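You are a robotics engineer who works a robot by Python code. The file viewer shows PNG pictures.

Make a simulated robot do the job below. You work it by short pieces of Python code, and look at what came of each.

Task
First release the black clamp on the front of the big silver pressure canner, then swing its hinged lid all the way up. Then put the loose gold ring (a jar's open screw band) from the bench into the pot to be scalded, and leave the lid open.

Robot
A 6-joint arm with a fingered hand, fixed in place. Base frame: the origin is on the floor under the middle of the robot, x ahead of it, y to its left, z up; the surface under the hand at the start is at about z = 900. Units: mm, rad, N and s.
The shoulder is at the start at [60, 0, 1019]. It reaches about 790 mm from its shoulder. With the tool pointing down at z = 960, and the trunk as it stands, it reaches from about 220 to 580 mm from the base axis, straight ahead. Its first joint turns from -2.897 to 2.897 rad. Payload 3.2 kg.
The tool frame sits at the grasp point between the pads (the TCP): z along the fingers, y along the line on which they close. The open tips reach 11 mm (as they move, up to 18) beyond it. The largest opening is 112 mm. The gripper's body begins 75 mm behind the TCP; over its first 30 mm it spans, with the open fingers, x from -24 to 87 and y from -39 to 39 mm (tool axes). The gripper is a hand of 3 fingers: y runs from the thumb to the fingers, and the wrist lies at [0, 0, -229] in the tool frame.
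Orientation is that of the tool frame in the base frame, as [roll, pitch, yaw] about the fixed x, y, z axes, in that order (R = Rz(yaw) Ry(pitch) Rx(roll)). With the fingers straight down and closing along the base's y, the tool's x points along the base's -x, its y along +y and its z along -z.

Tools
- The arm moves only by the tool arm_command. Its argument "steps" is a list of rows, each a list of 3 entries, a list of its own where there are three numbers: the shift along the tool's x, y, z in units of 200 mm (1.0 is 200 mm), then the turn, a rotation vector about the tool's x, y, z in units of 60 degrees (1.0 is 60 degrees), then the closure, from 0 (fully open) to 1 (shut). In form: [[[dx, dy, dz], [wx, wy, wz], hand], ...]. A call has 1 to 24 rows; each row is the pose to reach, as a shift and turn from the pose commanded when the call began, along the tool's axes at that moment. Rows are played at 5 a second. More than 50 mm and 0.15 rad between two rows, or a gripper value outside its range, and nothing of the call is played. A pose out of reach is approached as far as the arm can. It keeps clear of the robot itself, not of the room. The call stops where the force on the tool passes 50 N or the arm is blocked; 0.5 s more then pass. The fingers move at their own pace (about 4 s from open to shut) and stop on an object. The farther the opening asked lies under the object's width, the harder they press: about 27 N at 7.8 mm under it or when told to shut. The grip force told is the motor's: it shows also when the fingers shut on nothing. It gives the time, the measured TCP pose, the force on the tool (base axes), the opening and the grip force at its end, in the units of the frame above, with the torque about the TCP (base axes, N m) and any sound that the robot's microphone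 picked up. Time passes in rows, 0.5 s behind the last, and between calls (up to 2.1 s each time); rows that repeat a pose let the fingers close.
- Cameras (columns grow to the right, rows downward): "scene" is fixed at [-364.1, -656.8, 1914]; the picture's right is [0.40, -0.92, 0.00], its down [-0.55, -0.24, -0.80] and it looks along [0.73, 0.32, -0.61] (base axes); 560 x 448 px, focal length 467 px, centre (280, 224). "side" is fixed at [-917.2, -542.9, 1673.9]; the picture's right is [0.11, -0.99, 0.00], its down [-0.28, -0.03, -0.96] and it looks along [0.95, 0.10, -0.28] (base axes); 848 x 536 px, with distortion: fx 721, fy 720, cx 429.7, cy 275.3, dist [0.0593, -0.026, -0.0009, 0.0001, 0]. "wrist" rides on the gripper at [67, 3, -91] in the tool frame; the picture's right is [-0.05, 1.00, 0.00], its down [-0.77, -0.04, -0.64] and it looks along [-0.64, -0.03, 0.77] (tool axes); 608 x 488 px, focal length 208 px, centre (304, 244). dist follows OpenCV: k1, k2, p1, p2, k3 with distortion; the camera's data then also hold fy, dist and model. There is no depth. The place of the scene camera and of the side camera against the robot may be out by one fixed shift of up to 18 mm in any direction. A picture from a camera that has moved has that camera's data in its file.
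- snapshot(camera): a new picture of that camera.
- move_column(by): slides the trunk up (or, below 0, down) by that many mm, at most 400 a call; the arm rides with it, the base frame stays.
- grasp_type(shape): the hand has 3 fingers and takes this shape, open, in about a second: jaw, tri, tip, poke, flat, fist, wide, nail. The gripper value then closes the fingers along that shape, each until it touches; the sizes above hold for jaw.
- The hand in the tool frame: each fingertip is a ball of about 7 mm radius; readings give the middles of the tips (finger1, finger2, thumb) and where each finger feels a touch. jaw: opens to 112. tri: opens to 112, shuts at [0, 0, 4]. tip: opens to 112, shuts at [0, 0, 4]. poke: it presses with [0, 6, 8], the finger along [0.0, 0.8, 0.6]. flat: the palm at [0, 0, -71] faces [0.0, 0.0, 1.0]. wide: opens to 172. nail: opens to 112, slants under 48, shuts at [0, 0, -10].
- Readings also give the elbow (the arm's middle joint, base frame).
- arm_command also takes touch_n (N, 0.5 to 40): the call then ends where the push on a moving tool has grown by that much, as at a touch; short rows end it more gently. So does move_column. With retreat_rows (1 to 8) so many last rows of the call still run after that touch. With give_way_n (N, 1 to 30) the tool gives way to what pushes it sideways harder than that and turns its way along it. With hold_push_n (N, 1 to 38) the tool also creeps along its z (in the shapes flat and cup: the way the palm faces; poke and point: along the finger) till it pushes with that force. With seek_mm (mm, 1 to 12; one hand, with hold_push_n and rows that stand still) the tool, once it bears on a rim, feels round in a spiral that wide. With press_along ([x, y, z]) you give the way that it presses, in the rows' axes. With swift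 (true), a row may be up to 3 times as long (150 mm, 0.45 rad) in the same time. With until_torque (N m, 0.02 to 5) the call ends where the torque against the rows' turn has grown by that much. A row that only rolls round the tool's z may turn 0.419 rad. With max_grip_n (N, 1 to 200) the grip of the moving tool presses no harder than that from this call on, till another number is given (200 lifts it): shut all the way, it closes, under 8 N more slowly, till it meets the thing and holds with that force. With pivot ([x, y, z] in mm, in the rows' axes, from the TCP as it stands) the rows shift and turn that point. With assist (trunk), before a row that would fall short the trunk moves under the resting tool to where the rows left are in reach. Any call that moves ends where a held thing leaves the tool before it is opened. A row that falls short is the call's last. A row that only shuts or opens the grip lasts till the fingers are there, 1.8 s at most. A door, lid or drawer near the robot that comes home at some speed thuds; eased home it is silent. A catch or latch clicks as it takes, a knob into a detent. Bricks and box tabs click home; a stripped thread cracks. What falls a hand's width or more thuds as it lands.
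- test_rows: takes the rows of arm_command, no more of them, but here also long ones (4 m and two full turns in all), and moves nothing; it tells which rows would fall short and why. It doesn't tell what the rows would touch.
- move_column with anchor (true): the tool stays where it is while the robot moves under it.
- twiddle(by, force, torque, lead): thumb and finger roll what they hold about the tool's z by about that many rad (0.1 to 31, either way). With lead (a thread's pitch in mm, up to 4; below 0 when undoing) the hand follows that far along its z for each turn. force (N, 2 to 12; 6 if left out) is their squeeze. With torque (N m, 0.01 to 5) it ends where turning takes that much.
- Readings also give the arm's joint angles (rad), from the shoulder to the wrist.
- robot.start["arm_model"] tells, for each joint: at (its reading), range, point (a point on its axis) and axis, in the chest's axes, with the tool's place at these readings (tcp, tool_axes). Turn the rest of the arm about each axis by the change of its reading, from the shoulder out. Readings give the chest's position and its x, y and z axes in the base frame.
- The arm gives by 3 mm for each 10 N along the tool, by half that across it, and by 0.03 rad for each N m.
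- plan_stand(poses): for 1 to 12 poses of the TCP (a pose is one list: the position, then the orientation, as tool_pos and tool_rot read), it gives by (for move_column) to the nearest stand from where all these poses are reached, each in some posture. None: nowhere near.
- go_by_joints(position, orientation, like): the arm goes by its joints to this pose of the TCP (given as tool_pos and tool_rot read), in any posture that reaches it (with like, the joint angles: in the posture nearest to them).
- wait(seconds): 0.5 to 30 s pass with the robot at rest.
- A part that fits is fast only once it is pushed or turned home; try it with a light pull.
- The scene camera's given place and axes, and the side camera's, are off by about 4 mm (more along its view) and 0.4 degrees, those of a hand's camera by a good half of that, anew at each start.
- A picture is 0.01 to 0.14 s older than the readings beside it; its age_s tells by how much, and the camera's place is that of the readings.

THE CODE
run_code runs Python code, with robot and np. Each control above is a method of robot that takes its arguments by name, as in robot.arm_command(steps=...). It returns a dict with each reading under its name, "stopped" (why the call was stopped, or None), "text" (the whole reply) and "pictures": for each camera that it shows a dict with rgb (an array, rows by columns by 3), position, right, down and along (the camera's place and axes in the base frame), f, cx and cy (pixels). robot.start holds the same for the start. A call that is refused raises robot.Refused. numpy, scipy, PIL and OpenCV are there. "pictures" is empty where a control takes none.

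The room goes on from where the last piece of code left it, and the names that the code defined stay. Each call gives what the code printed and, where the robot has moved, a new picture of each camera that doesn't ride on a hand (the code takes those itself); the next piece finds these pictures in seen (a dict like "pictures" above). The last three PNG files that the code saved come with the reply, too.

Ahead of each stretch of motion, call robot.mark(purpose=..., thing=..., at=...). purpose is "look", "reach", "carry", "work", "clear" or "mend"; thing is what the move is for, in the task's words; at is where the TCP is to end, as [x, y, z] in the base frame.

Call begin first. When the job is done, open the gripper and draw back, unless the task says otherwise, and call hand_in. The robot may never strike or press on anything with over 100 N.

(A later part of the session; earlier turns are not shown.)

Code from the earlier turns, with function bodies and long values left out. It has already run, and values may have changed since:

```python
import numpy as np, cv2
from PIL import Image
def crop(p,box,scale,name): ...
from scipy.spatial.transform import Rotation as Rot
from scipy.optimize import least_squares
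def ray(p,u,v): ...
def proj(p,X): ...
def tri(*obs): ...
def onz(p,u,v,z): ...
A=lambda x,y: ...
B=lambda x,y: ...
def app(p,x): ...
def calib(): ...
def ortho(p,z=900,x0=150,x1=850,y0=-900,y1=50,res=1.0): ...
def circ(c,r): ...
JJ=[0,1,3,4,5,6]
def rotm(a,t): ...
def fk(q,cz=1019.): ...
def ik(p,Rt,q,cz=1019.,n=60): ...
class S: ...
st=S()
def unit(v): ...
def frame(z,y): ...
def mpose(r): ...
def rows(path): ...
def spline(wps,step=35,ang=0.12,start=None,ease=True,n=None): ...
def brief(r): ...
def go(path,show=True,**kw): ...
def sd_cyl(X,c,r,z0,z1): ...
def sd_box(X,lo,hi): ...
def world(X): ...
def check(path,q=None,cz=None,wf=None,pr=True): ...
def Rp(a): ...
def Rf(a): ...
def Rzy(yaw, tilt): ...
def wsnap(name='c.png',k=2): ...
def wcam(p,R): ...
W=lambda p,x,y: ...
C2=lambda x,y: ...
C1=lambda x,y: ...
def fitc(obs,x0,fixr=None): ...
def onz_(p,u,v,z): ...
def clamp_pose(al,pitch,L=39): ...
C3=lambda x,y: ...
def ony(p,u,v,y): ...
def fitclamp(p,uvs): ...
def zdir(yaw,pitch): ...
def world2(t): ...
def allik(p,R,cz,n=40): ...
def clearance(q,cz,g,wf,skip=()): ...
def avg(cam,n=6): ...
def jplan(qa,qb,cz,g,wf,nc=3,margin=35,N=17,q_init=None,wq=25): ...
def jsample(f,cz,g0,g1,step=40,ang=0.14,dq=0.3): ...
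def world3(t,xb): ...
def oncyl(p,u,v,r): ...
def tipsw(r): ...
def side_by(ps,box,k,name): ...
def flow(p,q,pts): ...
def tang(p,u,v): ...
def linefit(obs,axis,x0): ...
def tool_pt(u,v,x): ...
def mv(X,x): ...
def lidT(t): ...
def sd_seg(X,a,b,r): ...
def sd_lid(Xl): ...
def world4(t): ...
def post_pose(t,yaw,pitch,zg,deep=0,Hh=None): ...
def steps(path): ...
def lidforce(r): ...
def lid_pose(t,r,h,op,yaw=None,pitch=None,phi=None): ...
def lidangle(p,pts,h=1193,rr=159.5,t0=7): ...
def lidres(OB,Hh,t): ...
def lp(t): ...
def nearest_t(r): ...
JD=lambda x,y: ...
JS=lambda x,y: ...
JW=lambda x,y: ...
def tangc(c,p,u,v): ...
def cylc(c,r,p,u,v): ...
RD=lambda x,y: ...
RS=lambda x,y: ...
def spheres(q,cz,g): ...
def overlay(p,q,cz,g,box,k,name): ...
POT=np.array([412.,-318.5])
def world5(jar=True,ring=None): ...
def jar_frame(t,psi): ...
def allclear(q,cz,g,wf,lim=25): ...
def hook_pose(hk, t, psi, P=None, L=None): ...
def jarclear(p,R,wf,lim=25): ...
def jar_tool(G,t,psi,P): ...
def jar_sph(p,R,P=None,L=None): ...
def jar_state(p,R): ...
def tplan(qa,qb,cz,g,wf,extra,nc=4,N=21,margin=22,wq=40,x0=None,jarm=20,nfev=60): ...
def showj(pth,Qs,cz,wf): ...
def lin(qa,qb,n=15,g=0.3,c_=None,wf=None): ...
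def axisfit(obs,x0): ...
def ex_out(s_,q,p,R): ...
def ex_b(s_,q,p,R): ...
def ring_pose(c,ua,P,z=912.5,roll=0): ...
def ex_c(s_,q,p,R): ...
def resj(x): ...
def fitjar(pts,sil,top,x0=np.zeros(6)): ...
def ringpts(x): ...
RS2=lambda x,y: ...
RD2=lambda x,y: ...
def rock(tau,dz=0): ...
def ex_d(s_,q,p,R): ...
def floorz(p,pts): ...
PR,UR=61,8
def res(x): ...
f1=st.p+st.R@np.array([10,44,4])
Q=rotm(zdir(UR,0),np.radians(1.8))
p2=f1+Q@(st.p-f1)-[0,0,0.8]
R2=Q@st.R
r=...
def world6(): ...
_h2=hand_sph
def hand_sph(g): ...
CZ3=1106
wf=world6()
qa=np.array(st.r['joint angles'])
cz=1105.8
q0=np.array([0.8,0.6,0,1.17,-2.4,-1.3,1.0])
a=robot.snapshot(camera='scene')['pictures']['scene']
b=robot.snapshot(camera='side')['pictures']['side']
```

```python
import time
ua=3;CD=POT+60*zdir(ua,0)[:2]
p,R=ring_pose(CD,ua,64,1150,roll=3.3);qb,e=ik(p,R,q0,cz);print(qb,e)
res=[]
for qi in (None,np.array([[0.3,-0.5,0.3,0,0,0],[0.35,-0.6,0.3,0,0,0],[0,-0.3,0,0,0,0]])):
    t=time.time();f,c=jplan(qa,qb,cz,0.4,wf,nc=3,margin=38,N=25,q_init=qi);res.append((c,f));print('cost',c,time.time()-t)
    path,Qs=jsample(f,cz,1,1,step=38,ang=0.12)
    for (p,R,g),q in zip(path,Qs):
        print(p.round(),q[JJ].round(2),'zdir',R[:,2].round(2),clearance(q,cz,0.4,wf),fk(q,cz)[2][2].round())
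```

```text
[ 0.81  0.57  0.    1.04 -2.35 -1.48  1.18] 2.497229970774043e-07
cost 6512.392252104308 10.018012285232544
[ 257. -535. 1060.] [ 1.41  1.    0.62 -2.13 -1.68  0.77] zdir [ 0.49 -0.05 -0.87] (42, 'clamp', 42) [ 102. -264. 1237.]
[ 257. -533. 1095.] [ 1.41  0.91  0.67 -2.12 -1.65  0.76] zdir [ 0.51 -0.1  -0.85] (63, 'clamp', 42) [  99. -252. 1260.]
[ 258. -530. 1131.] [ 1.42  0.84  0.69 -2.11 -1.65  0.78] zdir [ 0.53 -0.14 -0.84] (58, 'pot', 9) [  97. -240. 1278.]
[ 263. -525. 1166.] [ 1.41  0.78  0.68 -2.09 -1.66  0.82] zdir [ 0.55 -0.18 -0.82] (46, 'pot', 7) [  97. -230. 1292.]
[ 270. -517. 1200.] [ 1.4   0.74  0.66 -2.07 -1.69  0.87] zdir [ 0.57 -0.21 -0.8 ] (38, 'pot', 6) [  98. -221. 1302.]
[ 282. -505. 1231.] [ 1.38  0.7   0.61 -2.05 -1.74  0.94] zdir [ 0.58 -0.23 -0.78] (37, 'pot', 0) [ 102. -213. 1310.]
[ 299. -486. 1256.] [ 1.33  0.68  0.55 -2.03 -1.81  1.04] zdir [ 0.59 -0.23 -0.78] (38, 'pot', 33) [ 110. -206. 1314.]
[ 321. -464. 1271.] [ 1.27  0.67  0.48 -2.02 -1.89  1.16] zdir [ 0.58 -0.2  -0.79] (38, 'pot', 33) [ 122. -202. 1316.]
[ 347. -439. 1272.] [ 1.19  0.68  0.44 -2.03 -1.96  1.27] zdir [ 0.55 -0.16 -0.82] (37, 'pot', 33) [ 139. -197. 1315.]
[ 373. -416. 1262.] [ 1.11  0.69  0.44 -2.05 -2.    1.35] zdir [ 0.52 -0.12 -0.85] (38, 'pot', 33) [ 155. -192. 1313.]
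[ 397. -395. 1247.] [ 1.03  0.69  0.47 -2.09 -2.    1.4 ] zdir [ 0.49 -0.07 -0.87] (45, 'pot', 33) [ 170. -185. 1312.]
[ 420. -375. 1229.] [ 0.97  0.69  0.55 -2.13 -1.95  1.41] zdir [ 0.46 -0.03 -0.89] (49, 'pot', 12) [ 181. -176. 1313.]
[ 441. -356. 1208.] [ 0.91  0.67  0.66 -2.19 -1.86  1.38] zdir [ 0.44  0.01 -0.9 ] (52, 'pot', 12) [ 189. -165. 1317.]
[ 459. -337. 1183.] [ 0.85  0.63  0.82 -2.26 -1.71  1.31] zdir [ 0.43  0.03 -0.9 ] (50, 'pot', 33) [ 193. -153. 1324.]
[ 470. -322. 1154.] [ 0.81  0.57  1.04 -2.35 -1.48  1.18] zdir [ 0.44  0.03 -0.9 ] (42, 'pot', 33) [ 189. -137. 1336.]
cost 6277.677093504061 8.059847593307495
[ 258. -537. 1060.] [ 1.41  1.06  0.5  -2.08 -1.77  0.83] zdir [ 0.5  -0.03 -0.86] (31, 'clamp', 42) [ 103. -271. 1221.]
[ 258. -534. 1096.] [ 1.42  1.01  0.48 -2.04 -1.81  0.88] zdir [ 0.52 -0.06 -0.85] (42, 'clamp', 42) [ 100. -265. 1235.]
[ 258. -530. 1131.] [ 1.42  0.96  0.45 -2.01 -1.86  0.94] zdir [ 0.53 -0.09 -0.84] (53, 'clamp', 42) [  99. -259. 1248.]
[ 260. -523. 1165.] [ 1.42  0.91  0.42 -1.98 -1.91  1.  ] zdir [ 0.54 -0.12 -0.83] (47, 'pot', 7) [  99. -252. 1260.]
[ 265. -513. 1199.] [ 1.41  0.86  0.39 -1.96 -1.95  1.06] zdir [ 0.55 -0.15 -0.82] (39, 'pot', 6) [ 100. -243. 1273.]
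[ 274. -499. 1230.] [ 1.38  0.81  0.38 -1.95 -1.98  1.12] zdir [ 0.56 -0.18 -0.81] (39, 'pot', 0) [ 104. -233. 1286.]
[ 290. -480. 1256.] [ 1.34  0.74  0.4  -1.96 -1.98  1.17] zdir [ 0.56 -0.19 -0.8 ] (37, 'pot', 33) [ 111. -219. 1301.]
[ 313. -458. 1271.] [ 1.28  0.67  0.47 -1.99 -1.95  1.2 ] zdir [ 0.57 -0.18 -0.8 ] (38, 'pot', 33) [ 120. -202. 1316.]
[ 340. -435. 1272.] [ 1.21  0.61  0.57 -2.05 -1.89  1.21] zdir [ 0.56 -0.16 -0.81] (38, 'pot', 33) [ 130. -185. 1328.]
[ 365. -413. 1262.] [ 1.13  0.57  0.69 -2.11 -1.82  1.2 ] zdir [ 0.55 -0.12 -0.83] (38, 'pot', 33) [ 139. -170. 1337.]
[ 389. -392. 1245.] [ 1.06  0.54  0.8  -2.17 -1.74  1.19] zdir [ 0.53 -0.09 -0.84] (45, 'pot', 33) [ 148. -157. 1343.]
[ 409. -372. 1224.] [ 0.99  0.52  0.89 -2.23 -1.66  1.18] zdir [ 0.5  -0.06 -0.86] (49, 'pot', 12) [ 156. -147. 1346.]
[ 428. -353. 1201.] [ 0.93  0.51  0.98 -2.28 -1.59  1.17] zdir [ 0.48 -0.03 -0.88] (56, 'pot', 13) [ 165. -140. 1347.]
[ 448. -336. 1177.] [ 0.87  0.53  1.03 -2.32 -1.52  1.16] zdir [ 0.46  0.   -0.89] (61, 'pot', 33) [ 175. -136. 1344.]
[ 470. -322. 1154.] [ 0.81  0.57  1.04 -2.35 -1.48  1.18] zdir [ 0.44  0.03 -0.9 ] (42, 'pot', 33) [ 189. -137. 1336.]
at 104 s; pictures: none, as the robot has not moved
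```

```python
robot.mark(purpose='carry',thing='gold ring',at=[470,-322,1010])
r=robot.move_column(by=85);st.r=r;st.p,st.R=mpose(r);print(r['stopped']);brief(r)
f=res[0][1];path,Qs=jsample(f,cz,1,1,step=34,ang=0.12)
print(robot.test_rows(steps=rows(path))['text'])
check(path,wf=wf)
```

```text
None
t: 105.9
tool_pos: [257.9, -540.7, 1023.8]
tool_rot: [3.073, 0.502, 2.971]
wrist_force: [-0.1, -0.6, 0.5]
ft_torque: [0.0, 0.0, 0.01]
gripper_width: 62.9
gripper_force: 12.0
shape: jaw
fingertips: [[10.1, 37.6, 4.2], [-9.8, 35.9, 5.5], [0.5, -42.0, 3.0]]
touch: [[9.2, 34.1, 4.5], [-7.6, 32.0, 6.0], [-1.2, -36.9, 4.1]]
joint angles: [1.408, 1.126, 0.0, 0.494, -2.11, -1.724, 0.796]
elbow: [103.9, -280.4, 1200.6]
chest position: [-0.2, -0.1, 1104.8]
every row is in reach
fingertips at the last pose, as now bent (base frame): [[466.0, -283.0, 1147.0], [485.0, -287.0, 1155.0], [471.0, -364.0, 1148.0]]
0 [ 257. -535. 1058.] [ 1.41  1.01  0.61 -2.12 -1.68  0.77] dq0.12 e0.000 clamp 42 40
1 [ 257. -533. 1091.] [ 1.41  0.92  0.66 -2.12 -1.66  0.77] dq0.09 e0.000 clamp 42 60
2 [ 258. -531. 1124.] [ 1.42  0.85  0.68 -2.11 -1.66  0.78] dq0.07 e0.000 hR 33 66
3 [ 261. -527. 1157.] [ 1.41  0.8   0.68 -2.1  -1.66  0.81] dq0.06 e0.000 hR 33 61
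4 [ 267. -520. 1189.] [ 1.4   0.75  0.66 -2.08 -1.69  0.86] dq0.05 e0.000 pot 33 52
5 [ 277. -510. 1220.] [ 1.39  0.72  0.62 -2.06 -1.73  0.92] dq0.06 e0.000 pot 33 43
6 [ 291. -495. 1246.] [ 1.35  0.69  0.56 -2.04 -1.78  1.  ] dq0.08 e0.000 pot 33 38
7 [ 309. -475. 1265.] [ 1.3   0.68  0.5  -2.02 -1.86  1.11] dq0.11 e0.000 pot 33 38
8 [ 332. -453. 1273.] [ 1.24  0.68  0.44 -2.02 -1.94  1.22] dq0.11 e0.000 pot 33 38
9 [ 357. -430. 1269.] [ 1.16  0.69  0.41 -2.03 -2.    1.32] dq0.10 e0.000 pot 33 37
10 [ 380. -410. 1258.] [ 1.09  0.7   0.42 -2.05 -2.02  1.39] dq0.07 e0.000 pot 33 40
11 [ 403. -390. 1243.] [ 1.02  0.7   0.47 -2.09 -2.01  1.42] dq0.07 e0.000 pot 33 47
12 [ 424. -372. 1225.] [ 0.95  0.69  0.55 -2.14 -1.95  1.42] dq0.08 e0.000 pot 33 54
13 [ 443. -353. 1205.] [ 0.9   0.67  0.67 -2.2  -1.86  1.38] dq0.11 e0.000 pot 33 55
14 [ 460. -336. 1182.] [ 0.85  0.63  0.82 -2.26 -1.71  1.31] dq0.16 e0.000 pot 33 50
15 [ 470. -322. 1154.] [ 0.81  0.57  1.04 -2.35 -1.48  1.18] dq0.22 e0.000 pot 33 42
at 106 s; pictures: scene, side
```

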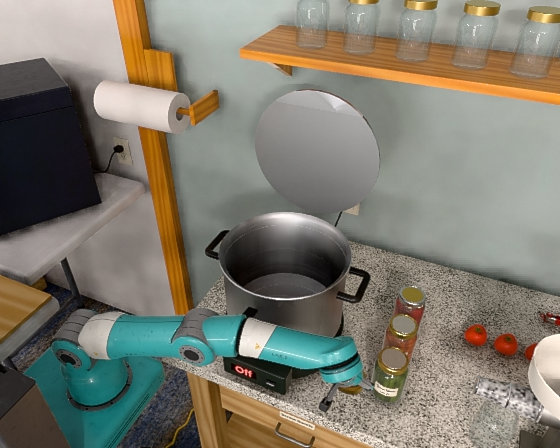

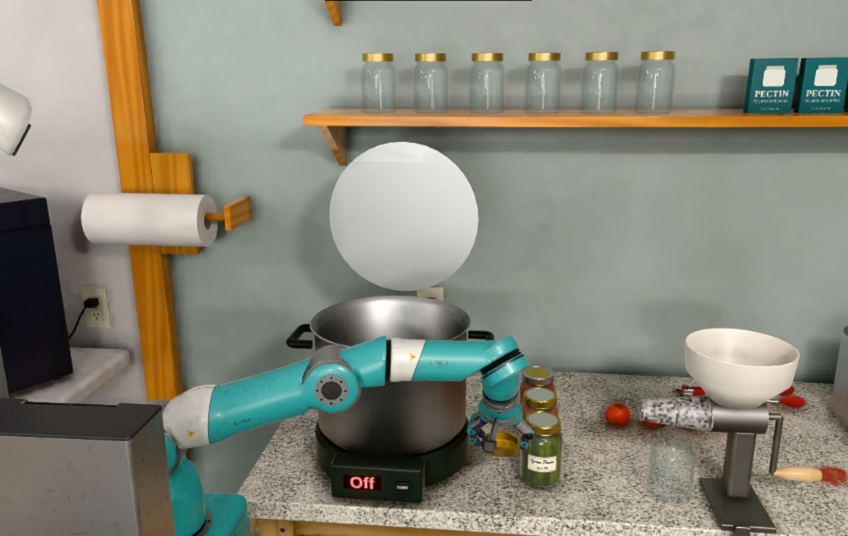

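```python
r=go(path)
w=wsnap();print(allclear(np.array(r['joint angles']),r['chest position'][2],0.4,wf,70))
```

```text
stopped: None
t: 109.7
tool_pos: [474.5, -324.5, 1153.7]
tool_rot: [3.078, 0.456, 3.065]
wrist_force: [-0.2, 0.2, -0.1]
ft_torque: [-0.02, -0.01, 0.01]
gripper_width: 62.6
gripper_force: 12.4
shape: jaw
fingertips: [[10.1, 37.6, 4.2], [-9.8, 35.9, 5.5], [0.5, -42.0, 3.0]]
touch: [[8.4, 33.3, 3.9], [-7.8, 31.6, 5.5], [-0.8, -36.4, 4.1]]
joint angles: [0.813, 0.586, 0.0, 1.014, -2.342, -1.491, 1.189]
elbow: [190.7, -139.3, 1335.9]
joints allow a turn about the tool's z of: [1.745, -4.189]
chest position: [-0.2, 0.0, 1104.8]
{'pot': (39, 33)}
at 110 s; pictures: scene, side, c.png
```

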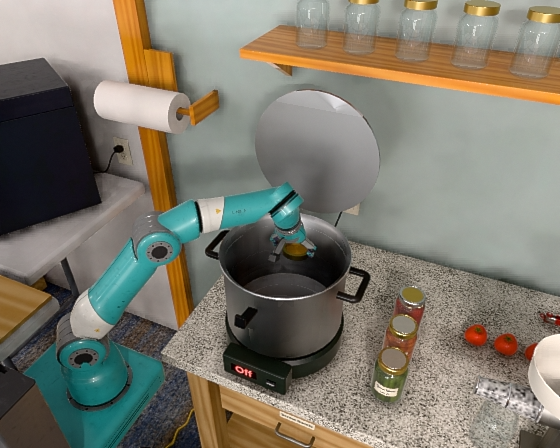

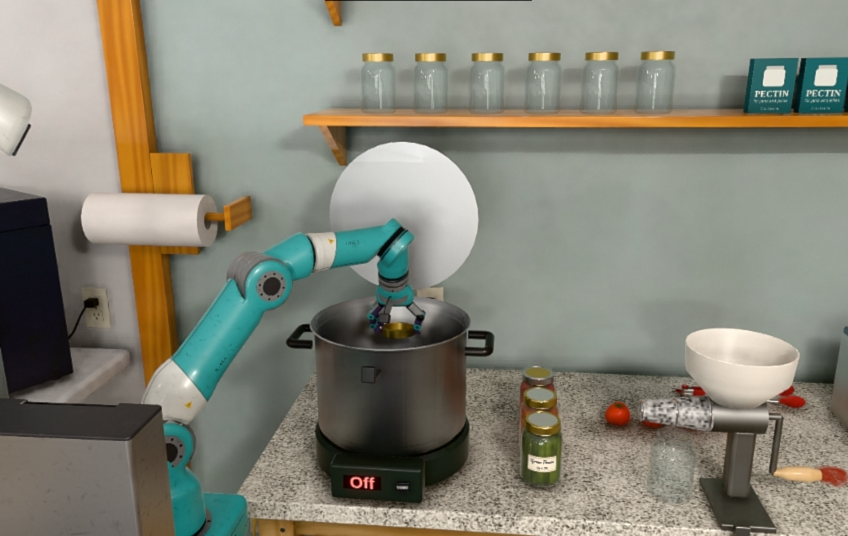

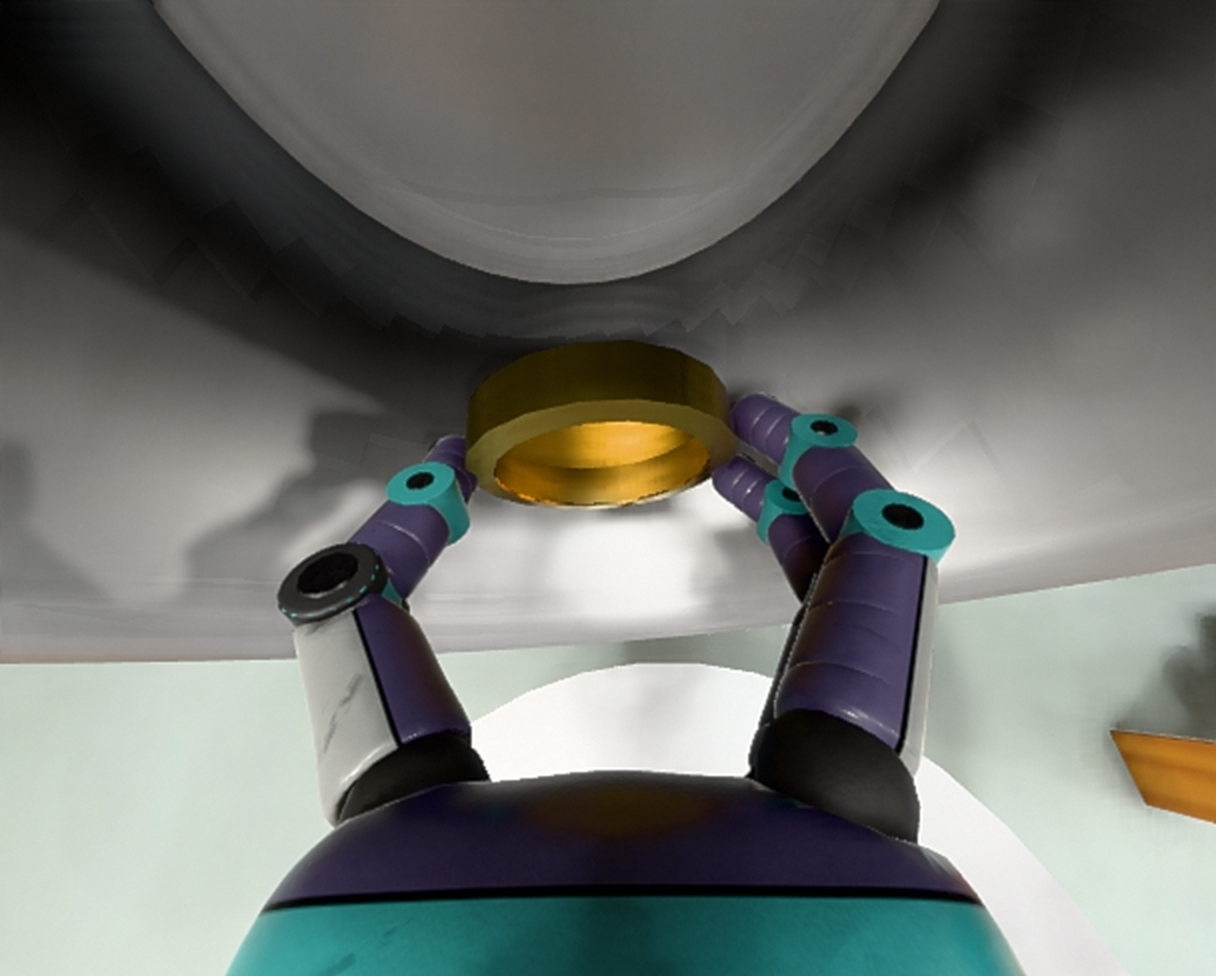

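```python
pts=[(155,2),(200,58),(270,135),(350,203),(450,260),(570,284),(680,260),(780,197),(860,115),(940,3)]
floorz(w,pts)
for rr in (130,135,140,143):
    def res_(x): return [np.linalg.norm(onz_(*W(w,*a),x[0])[:2]-x[1:3])-rr for a in pts]
    o=least_squares(res_,[965,*POT]);print(rr,o.x.round(1),o.fun.round(1))
print(st.p, Rot.from_matrix(st.R).as_euler('xyz'))
q=np.array(r['joint angles']);cz=r['chest position'][2]
for P in (61,63,65):
  for off in (52,60):
    for z in (965,975,990,1010):
        p,R=ring_pose(POT+off*zdir(ua,0)[:2],ua,P,z,roll=3.3);q2,e=ik(p,R,q,cz);print(P,off,z,allclear(q2,cz,0.3,wf,60),q2[JJ].round(2))
```

```text
floor [985.81 142.43] [-0.4 -0.1  0.9  1.1  0.9 -0.2 -0.9 -0.6 -0.5 -0.4]
130 [1004.6  409.  -319. ] [-0.7 -0.4  0.5  0.7  0.5 -0.3 -0.7 -0.2  0.1  0.4]
135 [ 996.9  410.4 -319. ] [-0.7 -0.4  0.5  0.7  0.5 -0.3 -0.7 -0.2  0.2  0.4]
140 [ 989.1  411.7 -319.1] [-0.8 -0.4  0.5  0.7  0.5 -0.3 -0.7 -0.2  0.2  0.4]
143 [ 984.5  412.5 -319.1] [-0.8 -0.4  0.5  0.7  0.6 -0.3 -0.7 -0.2  0.2  0.4]
[ 470.16 -321.76 1153.59] [3.08 0.45 3.06]
61 52 965 {'pot': (7, 47), 'clamp': (48, 48), 'ctrl': (58, 30), 'bench': (26, 33)} [ 0.84  0.7   1.57 -2.27 -0.76  0.49]
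61 52 975 {'pot': (13, 47), 'clamp': (52, 48), 'bench': (36, 33)} [ 0.84  0.68  1.57 -2.28 -0.78  0.52]
61 52 990 {'pot': (22, 47), 'clamp': (59, 48), 'bench': (51, 33)} [ 0.84  0.65  1.55 -2.3  -0.82  0.57]
61 52 1010 {'pot': (33, 48)} [ 0.84  0.62  1.52 -2.32 -0.88  0.64]
61 60 965 {'pot': (11, 47), 'clamp': (53, 48), 'bench': (26, 33)} [ 0.83  0.71  1.54 -2.28 -0.76  0.52]
61 60 975 {'pot': (16, 47), 'clamp': (57, 48), 'bench': (36, 33)} [ 0.83  0.69  1.53 -2.29 -0.79  0.55]
61 60 990 {'pot': (24, 47), 'bench': (51, 33)} [ 0.83  0.67  1.52 -2.31 -0.83  0.6 ]
61 60 1010 {'pot': (37, 47)} [ 0.83  0.64  1.49 -2.33 -0.89  0.67]
63 52 965 {'pot': (12, 47), 'clamp': (54, 48), 'bench': (26, 33)} [ 0.83  0.7   1.54 -2.33 -0.79  0.58]
63 52 975 {'pot': (17, 47), 'clamp': (58, 48), 'bench': (36, 33)} [ 0.83  0.69  1.53 -2.34 -0.81  0.61]
63 52 990 {'pot': (26, 47), 'bench': (51, 33)} [ 0.83  0.66  1.51 -2.36 -0.86  0.65]
63 52 1010 {'pot': (39, 48)} [ 0.83  0.63  1.49 -2.37 -0.92  0.71]
63 60 965 {'pot': (16, 47), 'clamp': (60, 47), 'bench': (26, 33)} [ 0.82  0.72  1.51 -2.34 -0.8   0.61]
63 60 975 {'pot': (20, 47), 'bench': (36, 33)} [ 0.82  0.7   1.5  -2.35 -0.82  0.64]
63 60 990 {'pot': (29, 47), 'bench': (51, 33)} [ 0.82  0.68  1.48 -2.37 -0.87  0.68]
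63 60 1010 {'pot': (41, 47)} [ 0.82  0.65  1.45 -2.38 -0.93  0.74]
65 52 965 {'pot': (17, 47), 'bench': (26, 33)} [ 0.82  0.71  1.51 -2.39 -0.82  0.66]
65 52 975 {'pot': (22, 47), 'bench': (36, 33)} [ 0.82  0.7   1.5  -2.4  -0.85  0.69]
65 52 990 {'pot': (31, 47), 'bench': (51, 33)} [ 0.82  0.67  1.48 -2.41 -0.9   0.73]
65 52 1010 {'pot': (43, 47)} [ 0.82  0.64  1.45 -2.42 -0.96  0.78]
65 60 965 {'pot': (20, 46), 'bench': (26, 33)} [ 0.81  0.73  1.47 -2.4  -0.84  0.69]
65 60 975 {'pot': (25, 47), 'bench': (36, 33)} [ 0.81  0.71  1.46 -2.41 -0.86  0.71]
65 60 990 {'pot': (33, 47), 'bench': (51, 33)} [ 0.81  0.69  1.44 -2.42 -0.91  0.76]
65 60 1010 {'pot': (42, 33)} [ 0.81  0.66  1.41 -2.42 -0.97  0.81]
at 110 s; pictures: none, as the robot has not moved
```

```python
CD=POT+57*zdir(ua,0)[:2]
zs=[1128,1098,1068,1043,1027,1020];Ps=np.linspace(63.7,62,len(zs))
path=[(*ring_pose(CD,ua,P,z,roll=3.3),1) for z,P in zip(zs,Ps)]
t=robot.test_rows(steps=rows(path))['text'];print(t)
assert t.startswith('every row')
r=go(path)
if not r['stopped'] and np.linalg.norm(r['wrist_force'])<3:
    path=[(*ring_pose(CD,ua,62,z,roll=3.3),1) for z in np.arange(1016,983,-3.0)]
    r=go(path,touch_n=2.5)
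w=wsnap();print(tipsw(r));print(allclear(np.array(r['joint angles']),r['chest position'][2],0.3,wf,70))
```

```text
every row is in reach
fingertips at the last pose, as now bent (base frame): [[463.0, -283.0, 1017.0], [481.0, -287.0, 1025.0], [467.0, -364.0, 1018.0]]
stopped: None
t: 111.4
tool_pos: [467.8, -322.6, 1023.6]
tool_rot: [3.08, 0.481, 3.062]
wrist_force: [-0.7, 0.6, -0.3]
ft_torque: [0.0, -0.01, -0.02]
gripper_width: 62.6
gripper_force: 11.9
shape: jaw
fingertips: [[10.1, 37.6, 4.2], [-9.8, 35.9, 5.5], [0.5, -42.0, 3.0]]
touch: [[9.0, 33.8, 4.3], [-8.2, 31.8, 5.7], [-0.6, -37.2, 3.7]]
joint angles: [0.827, 0.627, 0.0, 1.459, -2.37, -0.935, 0.735]
elbow: [197.8, -147.7, 1323.7]
joints allow a turn about the tool's z of: [2.269, -3.665]
chest position: [-0.2, 0.1, 1104.8]
stopped: stopped in row 11: the force on the tool changed by as much as was asked; the commanded pose now lies on the row's line, as far along as the tool got
t: 114.4
tool_pos: [468.3, -321.2, 989.1]
tool_rot: [3.081, 0.484, 3.06]
wrist_force: [0.2, 0.8, 0.3]
ft_torque: [0.0, 0.0, 0.04]
gripper_width: 62.6
gripper_force: 12.0
shape: jaw
fingertips: [[10.1, 37.6, 4.2], [-9.3, 36.8, 4.4], [0.5, -42.0, 3.0]]
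touch: [[9.2, 33.7, 5.4], [-9.0, 31.6, 5.3], [-1.0, -38.3, 3.7]]
joint angles: [0.826, 0.674, 0.0, 1.513, -2.344, -0.833, 0.628]
elbow: [203.6, -158.1, 1316.2]
joints allow a turn about the tool's z of: [2.269, -3.491]
chest position: [-0.3, 0.1, 1104.8]
stopped in row 11: the force on the tool changed by as much as was asked; the commanded pose now lies on the row's line, as far along as the tool got
[[ 463.36 -282.88  982.7 ]
 [ 480.52 -285.08  991.51]
 [ 467.03 -362.98  983.97]]
{'pot': (24, 47), 'clamp': (65, 48), 'bench': (47, 33)}
at 114 s; pictures: scene, side, c.png
```

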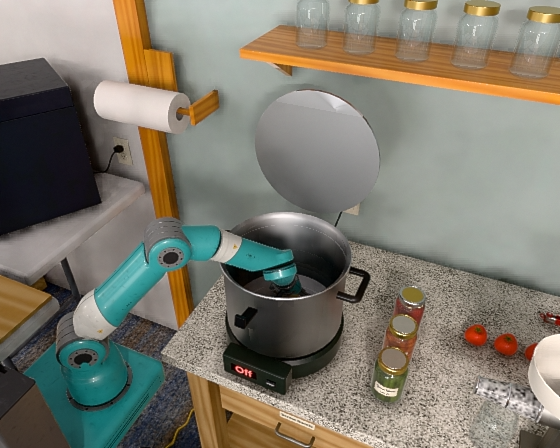

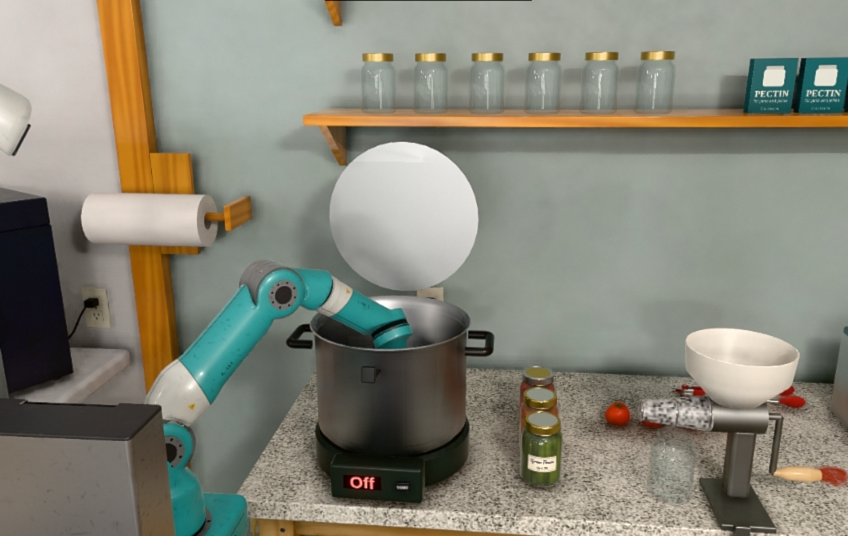

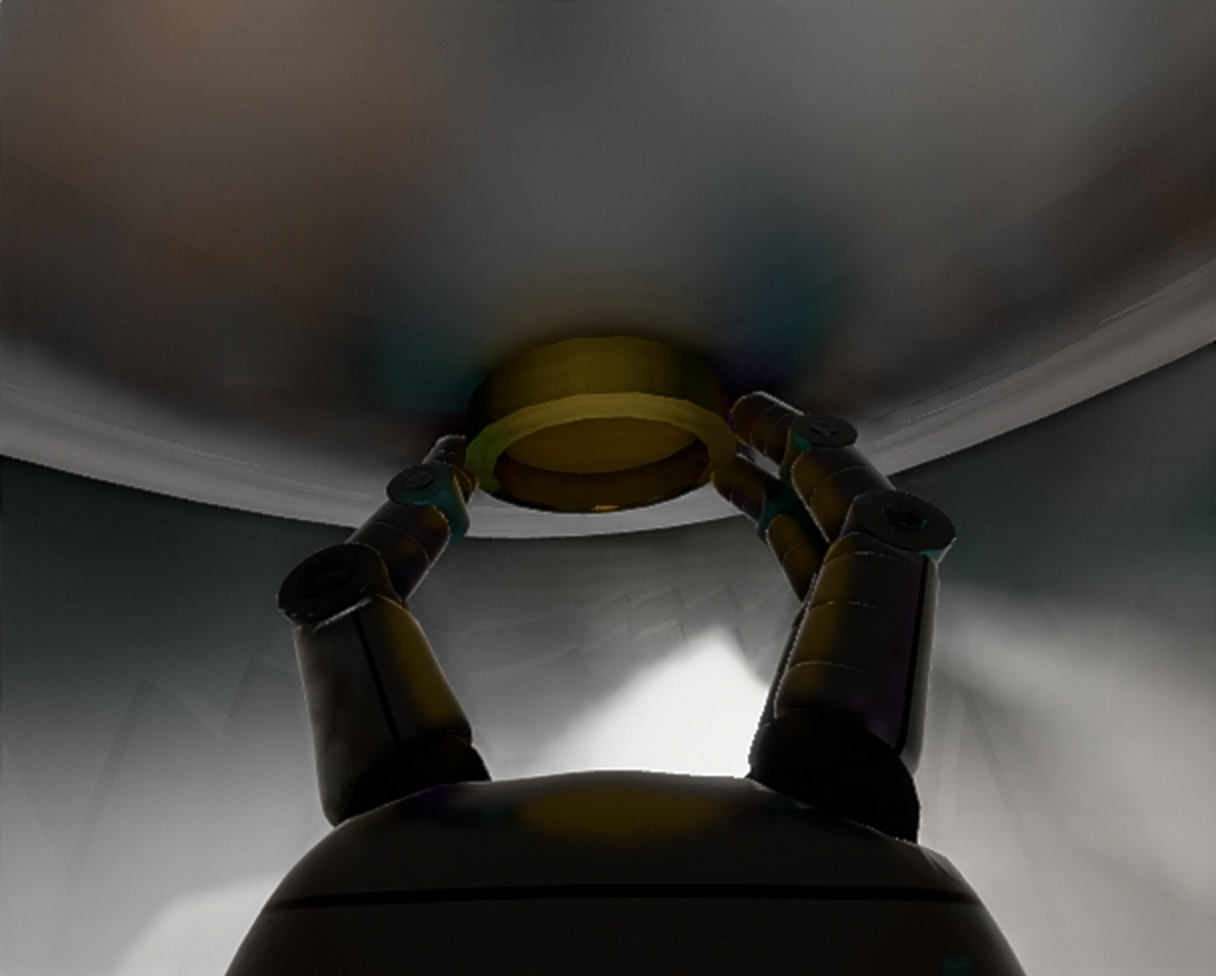

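```python
p1,R1=ring_pose(POT+48*zdir(ua,0)[:2],ua,62,1120,roll=3.3)
q1,e=ik(p1,R1,np.array(r['joint angles']),cz)
for qe in (np.array([1.35,0.5,0,0.62,-2.05,-1.74,0.94]),np.array([1.3,0.45,0,0.68,-2.1,-1.7,1.0]),np.array([1.2,0.38,0,0.78,-2.2,-1.6,1.0])):
    print(fk(qe,cz)[0].round(),allclear(qe,cz,0.0,wf,150),fk(qe,cz)[2][2].round())
qe=np.array([1.3,0.45,0,0.68,-2.1,-1.7,1.0])
fo,c=jplan(q1,qe,cz,0.15,wf,nc=2,margin=45,N=21)
po,Qo=jsample(fo,cz,0.16,0.0,step=36,ang=0.12)
for (p,R,g),q in zip(po,Qo): print(p.round(),q[JJ].round(2),round(g,2),clearance(q,cz,g,wf))
```

```text
[ 287. -463. 1331.] {'pot': (102, 33), 'grey': (107, 34), 'hR': (147, 33)} [  97. -167. 1348.]
[ 302. -448. 1337.] {'pot': (103, 33), 'grey': (107, 34), 'hR': (147, 33)} [ 103. -153. 1356.]
[ 332. -425. 1341.] {'pot': (107, 33), 'grey': (107, 34), 'hR': (147, 33)} [ 111. -132. 1367.]
[ 446. -330. 1153.] [ 0.87  0.47  1.23 -2.37 -1.32  1.03] 0.14 (47, 'pot', 30)
[ 431. -341. 1180.] [ 0.9   0.43  1.2  -2.37 -1.36  1.04] 0.13 (45, 'pot', 30)
[ 414. -354. 1205.] [ 0.95  0.4   1.17 -2.35 -1.4   1.04] 0.11 (43, 'pot', 12)
[ 396. -368. 1228.] [ 1.    0.38  1.12 -2.33 -1.44  1.02] 0.09 (44, 'pot', 12)
[ 377. -383. 1251.] [ 1.05  0.36  1.07 -2.3  -1.48  1.  ] 0.07 (52, 'pot', 33)
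[ 358. -399. 1273.] [ 1.11  0.36  1.01 -2.26 -1.52  0.99] 0.05 (52, 'pot', 33)
[ 340. -415. 1294.] [ 1.18  0.38  0.92 -2.21 -1.57  0.98] 0.04 (63, 'pot', 33)
[ 321. -432. 1316.] [ 1.24  0.4   0.82 -2.16 -1.63  0.98] 0.02 (81, 'pot', 33)
[ 302. -448. 1337.] [ 1.3   0.45  0.68 -2.1  -1.7   1.  ] 0.0 (103, 'pot', 33)
at 114 s; pictures: none, as the robot has not moved
```

```python
robot.mark(purpose='clear',thing='gold ring',at=[302,-448,1337])
p0,R0=st.p.copy(),st.R.copy()
path=[(p0,R0,0.16)]
for u,v in [(0.06,0),(0.2,0.0),(0.42,0.15),(0.7,0.5),(1,1)]:
    p=p0.copy();p[2]+=(p1[2]-p0[2])*u;p[:2]+=(p1[:2]-p0[:2])*v
    path.append((p,R1,0.16))
check(path,wf=wf)
t=robot.test_rows(steps=rows(path))['text'];print(t);assert t.startswith('every row')
r=go(path);w=wsnap()
print(robot.test_rows(steps=rows(po))['text'])
```

```text
0 [ 468. -321.  989.] [ 0.82  0.68  1.51 -2.34 -0.83  0.63] dq0.00 e0.000 pot 47 24
1 [ 468. -321.  997.] [ 0.83  0.66  1.5  -2.34 -0.85  0.65] dq0.03 e0.000 pot 47 28
2 [ 468. -321. 1016.] [ 0.83  0.63  1.48 -2.36 -0.91  0.71] dq0.06 e0.000 pot 47 40
3 [ 467. -321. 1046.] [ 0.83  0.59  1.43 -2.37 -1.    0.79] dq0.09 e0.000 pot 33 45
4 [ 463. -321. 1083.] [ 0.84  0.55  1.36 -2.37 -1.13  0.89] dq0.13 e0.000 pot 33 49
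5 [ 458. -321. 1124.] [ 0.84  0.51  1.27 -2.35 -1.27  1.  ] dq0.15 e0.000 pot 33 54
every row is in reach
fingertips at the last pose, as now bent (base frame): [[453.0, -284.0, 1119.0], [470.0, -287.0, 1128.0], [457.0, -364.0, 1120.0]]
stopped: None
t: 117.2
tool_pos: [458.4, -322.8, 1126.0]
tool_rot: [3.076, 0.489, 3.06]
wrist_force: [-0.7, 0.0, -0.4]
ft_torque: [-0.01, 0.01, 0.0]
gripper_width: 94.6
gripper_force: 0.1
shape: jaw
fingertips: [[9.7, 54.0, 4.3], [-9.5, 53.8, 4.2], [-0.5, -54.8, 4.3]]
joint angles: [0.846, 0.517, 0.0, 1.253, -2.351, -1.286, 1.002]
elbow: [177.9, -130.2, 1346.6]
joints allow a turn about the tool's z of: [1.92, -4.014]
chest position: [-0.2, 0.0, 1104.8]
every row is in reach
fingertips at the last pose, as now bent (base frame): [[308.0, -401.0, 1313.0], [323.0, -401.0, 1326.0], [290.0, -503.0, 1349.0]]
at 117 s; pictures: scene, side, c.png
```

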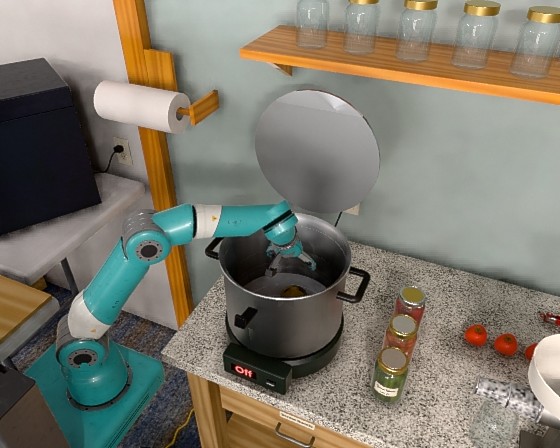

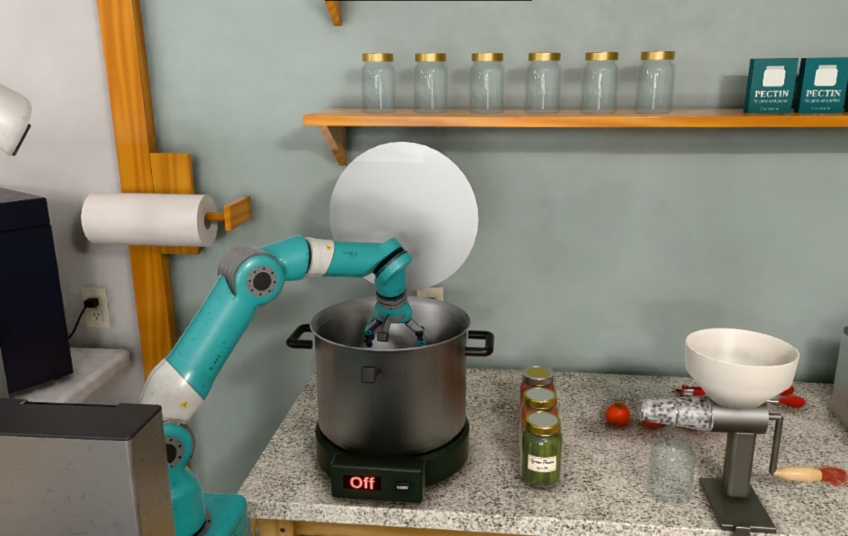

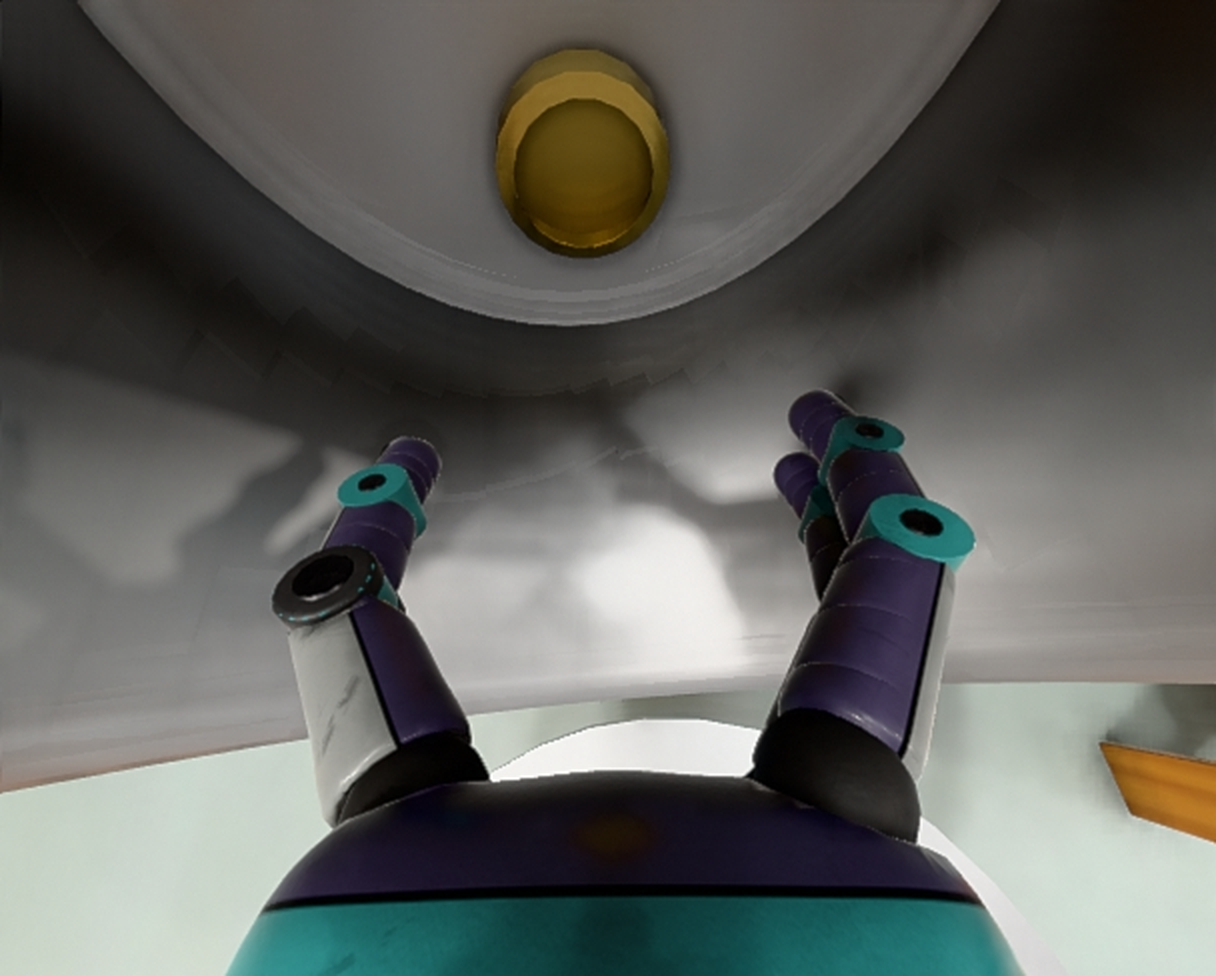

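```python
w_in=w
r=go(po);w=wsnap()
pics={}
for k,v in list(globals().items()):
    if isinstance(v,dict) and 'rgb' in v: pics[k]=v
for k,v in pics.items(): print(k,v['rgb'].shape,np.round(v['position']),np.round(v['along'],2))
print(robot.start['pictures'].keys())
s=robot.start['pictures']
Image.fromarray(s['scene']['rgb']).resize((1680,1344),Image.LANCZOS).save('a.png');Image.fromarray(s['side']['rgb']).resize((1696,1072),Image.LANCZOS).save('b.png')
```

```text
stopped: None
t: 119.5
tool_pos: [298.9, -448.4, 1337.5]
tool_rot: [-2.782, 0.709, -3.134]
wrist_force: [0.8, 0.3, 0.6]
ft_torque: [0.0, 0.02, 0.02]
gripper_width: 111.4
gripper_force: 0.0
shape: jaw
fingertips: [[10.6, 61.9, 3.4], [-10.3, 63.4, 4.6], [0.3, -64.4, 2.8]]
joint angles: [1.309, 0.456, 0.0, 0.67, -2.086, -1.717, 1.0]
elbow: [102.5, -155.4, 1355.3]
joints allow a turn about the tool's z of: [1.92, -4.014]
chest position: [-0.2, 0.2, 1104.8]
w (488, 608, 3) [ 192. -413. 1357.] [ 0.95 -0.29 -0.13]
sc (448, 560, 3) [-362. -649. 1913.] [ 0.73  0.32 -0.61]
sd (536, 848, 3) [-913. -536. 1672.] [ 0.95  0.1  -0.28]
w0 (488, 608, 3) [ 309.  -74. 1115.] [ 0.64 -0.03 -0.77]
w1 (488, 608, 3) [ 188. -132. 1276.] [ 0.07 -0.56 -0.82]
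w2 (488, 608, 3) [ 188. -287. 1346.] [ 0.04 -0.08 -1.  ]
w3 (488, 608, 3) [ 166. -321. 1280.] [ 0.58  0.03 -0.81]
a (448, 560, 3) [-364. -657. 1914.] [ 0.73  0.32 -0.61]
b (536, 848, 3) [-917. -543. 1674.] [ 0.95  0.1  -0.28]
w4 (488, 608, 3) [ 134. -322. 1264.] [ 0.68  0.03 -0.73]
w5 (488, 608, 3) [ 103. -321. 1220.] [ 0.83  0.03 -0.56]
w6 (488, 608, 3) [ 100. -320. 1216.] [ 0.85  0.03 -0.53]
s2 (448, 560, 3) [-362. -649. 1913.] [ 0.73  0.32 -0.61]
d2 (536, 848, 3) [-913. -536. 1672.] [ 0.95  0.1  -0.28]
w7 (488, 608, 3) [ 101. -318. 1303.] [ 0.84  0.03 -0.54]
w8 (488, 608, 3) [ 228.  -90. 1236.] [ 0.89 -0.43 -0.18]
w9 (488, 608, 3) [ 247. -126. 1227.] [ 0.89 -0.43 -0.18]
w10 (488, 608, 3) [ 251. -123. 1248.] [ 0.87 -0.42 -0.26]
s3 (448, 560, 3) [-362. -649. 1913.] [ 0.73  0.32 -0.61]
d3 (536, 848, 3) [-913. -536. 1672.] [ 0.95  0.1  -0.28]
w11 (488, 608, 3) [ 235. -102. 1226.] [ 0.89 -0.43 -0.18]
w12 (488, 608, 3) [ 317. -168. 1304.] [ 0.02 -0.86 -0.51]
w13 (488, 608, 3) [ 336. -169. 1339.] [-0.05 -0.86 -0.51]
w14 (488, 608, 3) [ 341. -168. 1350.] [-0.06 -0.86 -0.5 ]
s4 (448, 560, 3) [-362. -649. 1913.] [ 0.73  0.32 -0.61]
d4 (536, 848, 3) [-913. -536. 1672.] [ 0.95  0.1  -0.28]
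w15 (488, 608, 3) [ 239. -112. 1274.] [ 0.85 -0.44 -0.3 ]
d5 (536, 848, 3) [-913. -536. 1672.] [ 0.95  0.1  -0.28]
s5 (448, 560, 3) [-362. -649. 1913.] [ 0.73  0.32 -0.61]
w16 (488, 608, 3) [ 266. -141. 1312.] [ 0.83 -0.42 -0.37]
w17 (488, 608, 3) [ 470. -106. 1483.] [ 0.52 -0.64 -0.56]
w18 (488, 608, 3) [ 550.  -89. 1473.] [ 0.41 -0.77 -0.49]
d6 (536, 848, 3) [-913. -536. 1672.] [ 0.95  0.1  -0.28]
w19 (488, 608, 3) [ 550.  -87. 1473.] [ 0.4  -0.78 -0.48]
d7 (536, 848, 3) [-913. -536. 1672.] [ 0.95  0.1  -0.28]
d8 (536, 848, 3) [-913. -536. 1672.] [ 0.95  0.1  -0.28]
s8 (448, 560, 3) [-362. -649. 1913.] [ 0.73  0.32 -0.61]
w20 (488, 608, 3) [ 366. -285. 1416.] [ 0.41 -0.47 -0.78]
w21 (488, 608, 3) [ 168. -537.  995.] [ 0.87 -0.48  0.08]
w22 (488, 608, 3) [ 241. -562.  982.] [ 0.88 -0.47  0.08]
w23 (488, 608, 3) [ 229. -562.  996.] [ 0.88 -0.47  0.08]
w24 (488, 608, 3) [ 296. -578.  997.] [ 0.15 -0.99  0.02]
w25 (488, 608, 3) [ 372. -623.  983.] [-0.38 -0.93 -0.01]
d9 (536, 848, 3) [-913. -536. 1672.] [ 0.95  0.1  -0.28]
s9 (448, 560, 3) [-362. -649. 1913.] [ 0.73  0.32 -0.61]
w26 (488, 608, 3) [ 371. -625.  975.] [-0.38 -0.93 -0.02]
w27 (488, 608, 3) [ 319. -599.  980.] [-0.1  -0.99  0.01]
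w28 (488, 608, 3) [ 173. -429.  999.] [ 0.42 -0.91  0.03]
w29 (488, 608, 3) [ 158. -420. 1010.] [ 0.42 -0.91  0.02]
w30 (488, 608, 3) [ 241. -562.  983.] [ 0.88 -0.47  0.06]
w31 (488, 608, 3) [ 169. -524.  975.] [ 0.92 -0.15 -0.35]
w32 (488, 608, 3) [ 171. -523.  963.] [ 0.92 -0.15 -0.37]
w33 (488, 608, 3) [ 171. -523.  963.] [ 0.92 -0.15 -0.37]
w34 (488, 608, 3) [ 158. -525.  986.] [ 0.92 -0.13 -0.37]
w_in (488, 608, 3) [ 356. -317. 1175.] [ 0.92 -0.05 -0.38]
dict_keys(['scene', 'wrist', 'side'])
at 120 s; pictures: scene, side, c.png, a.png, b.png
```

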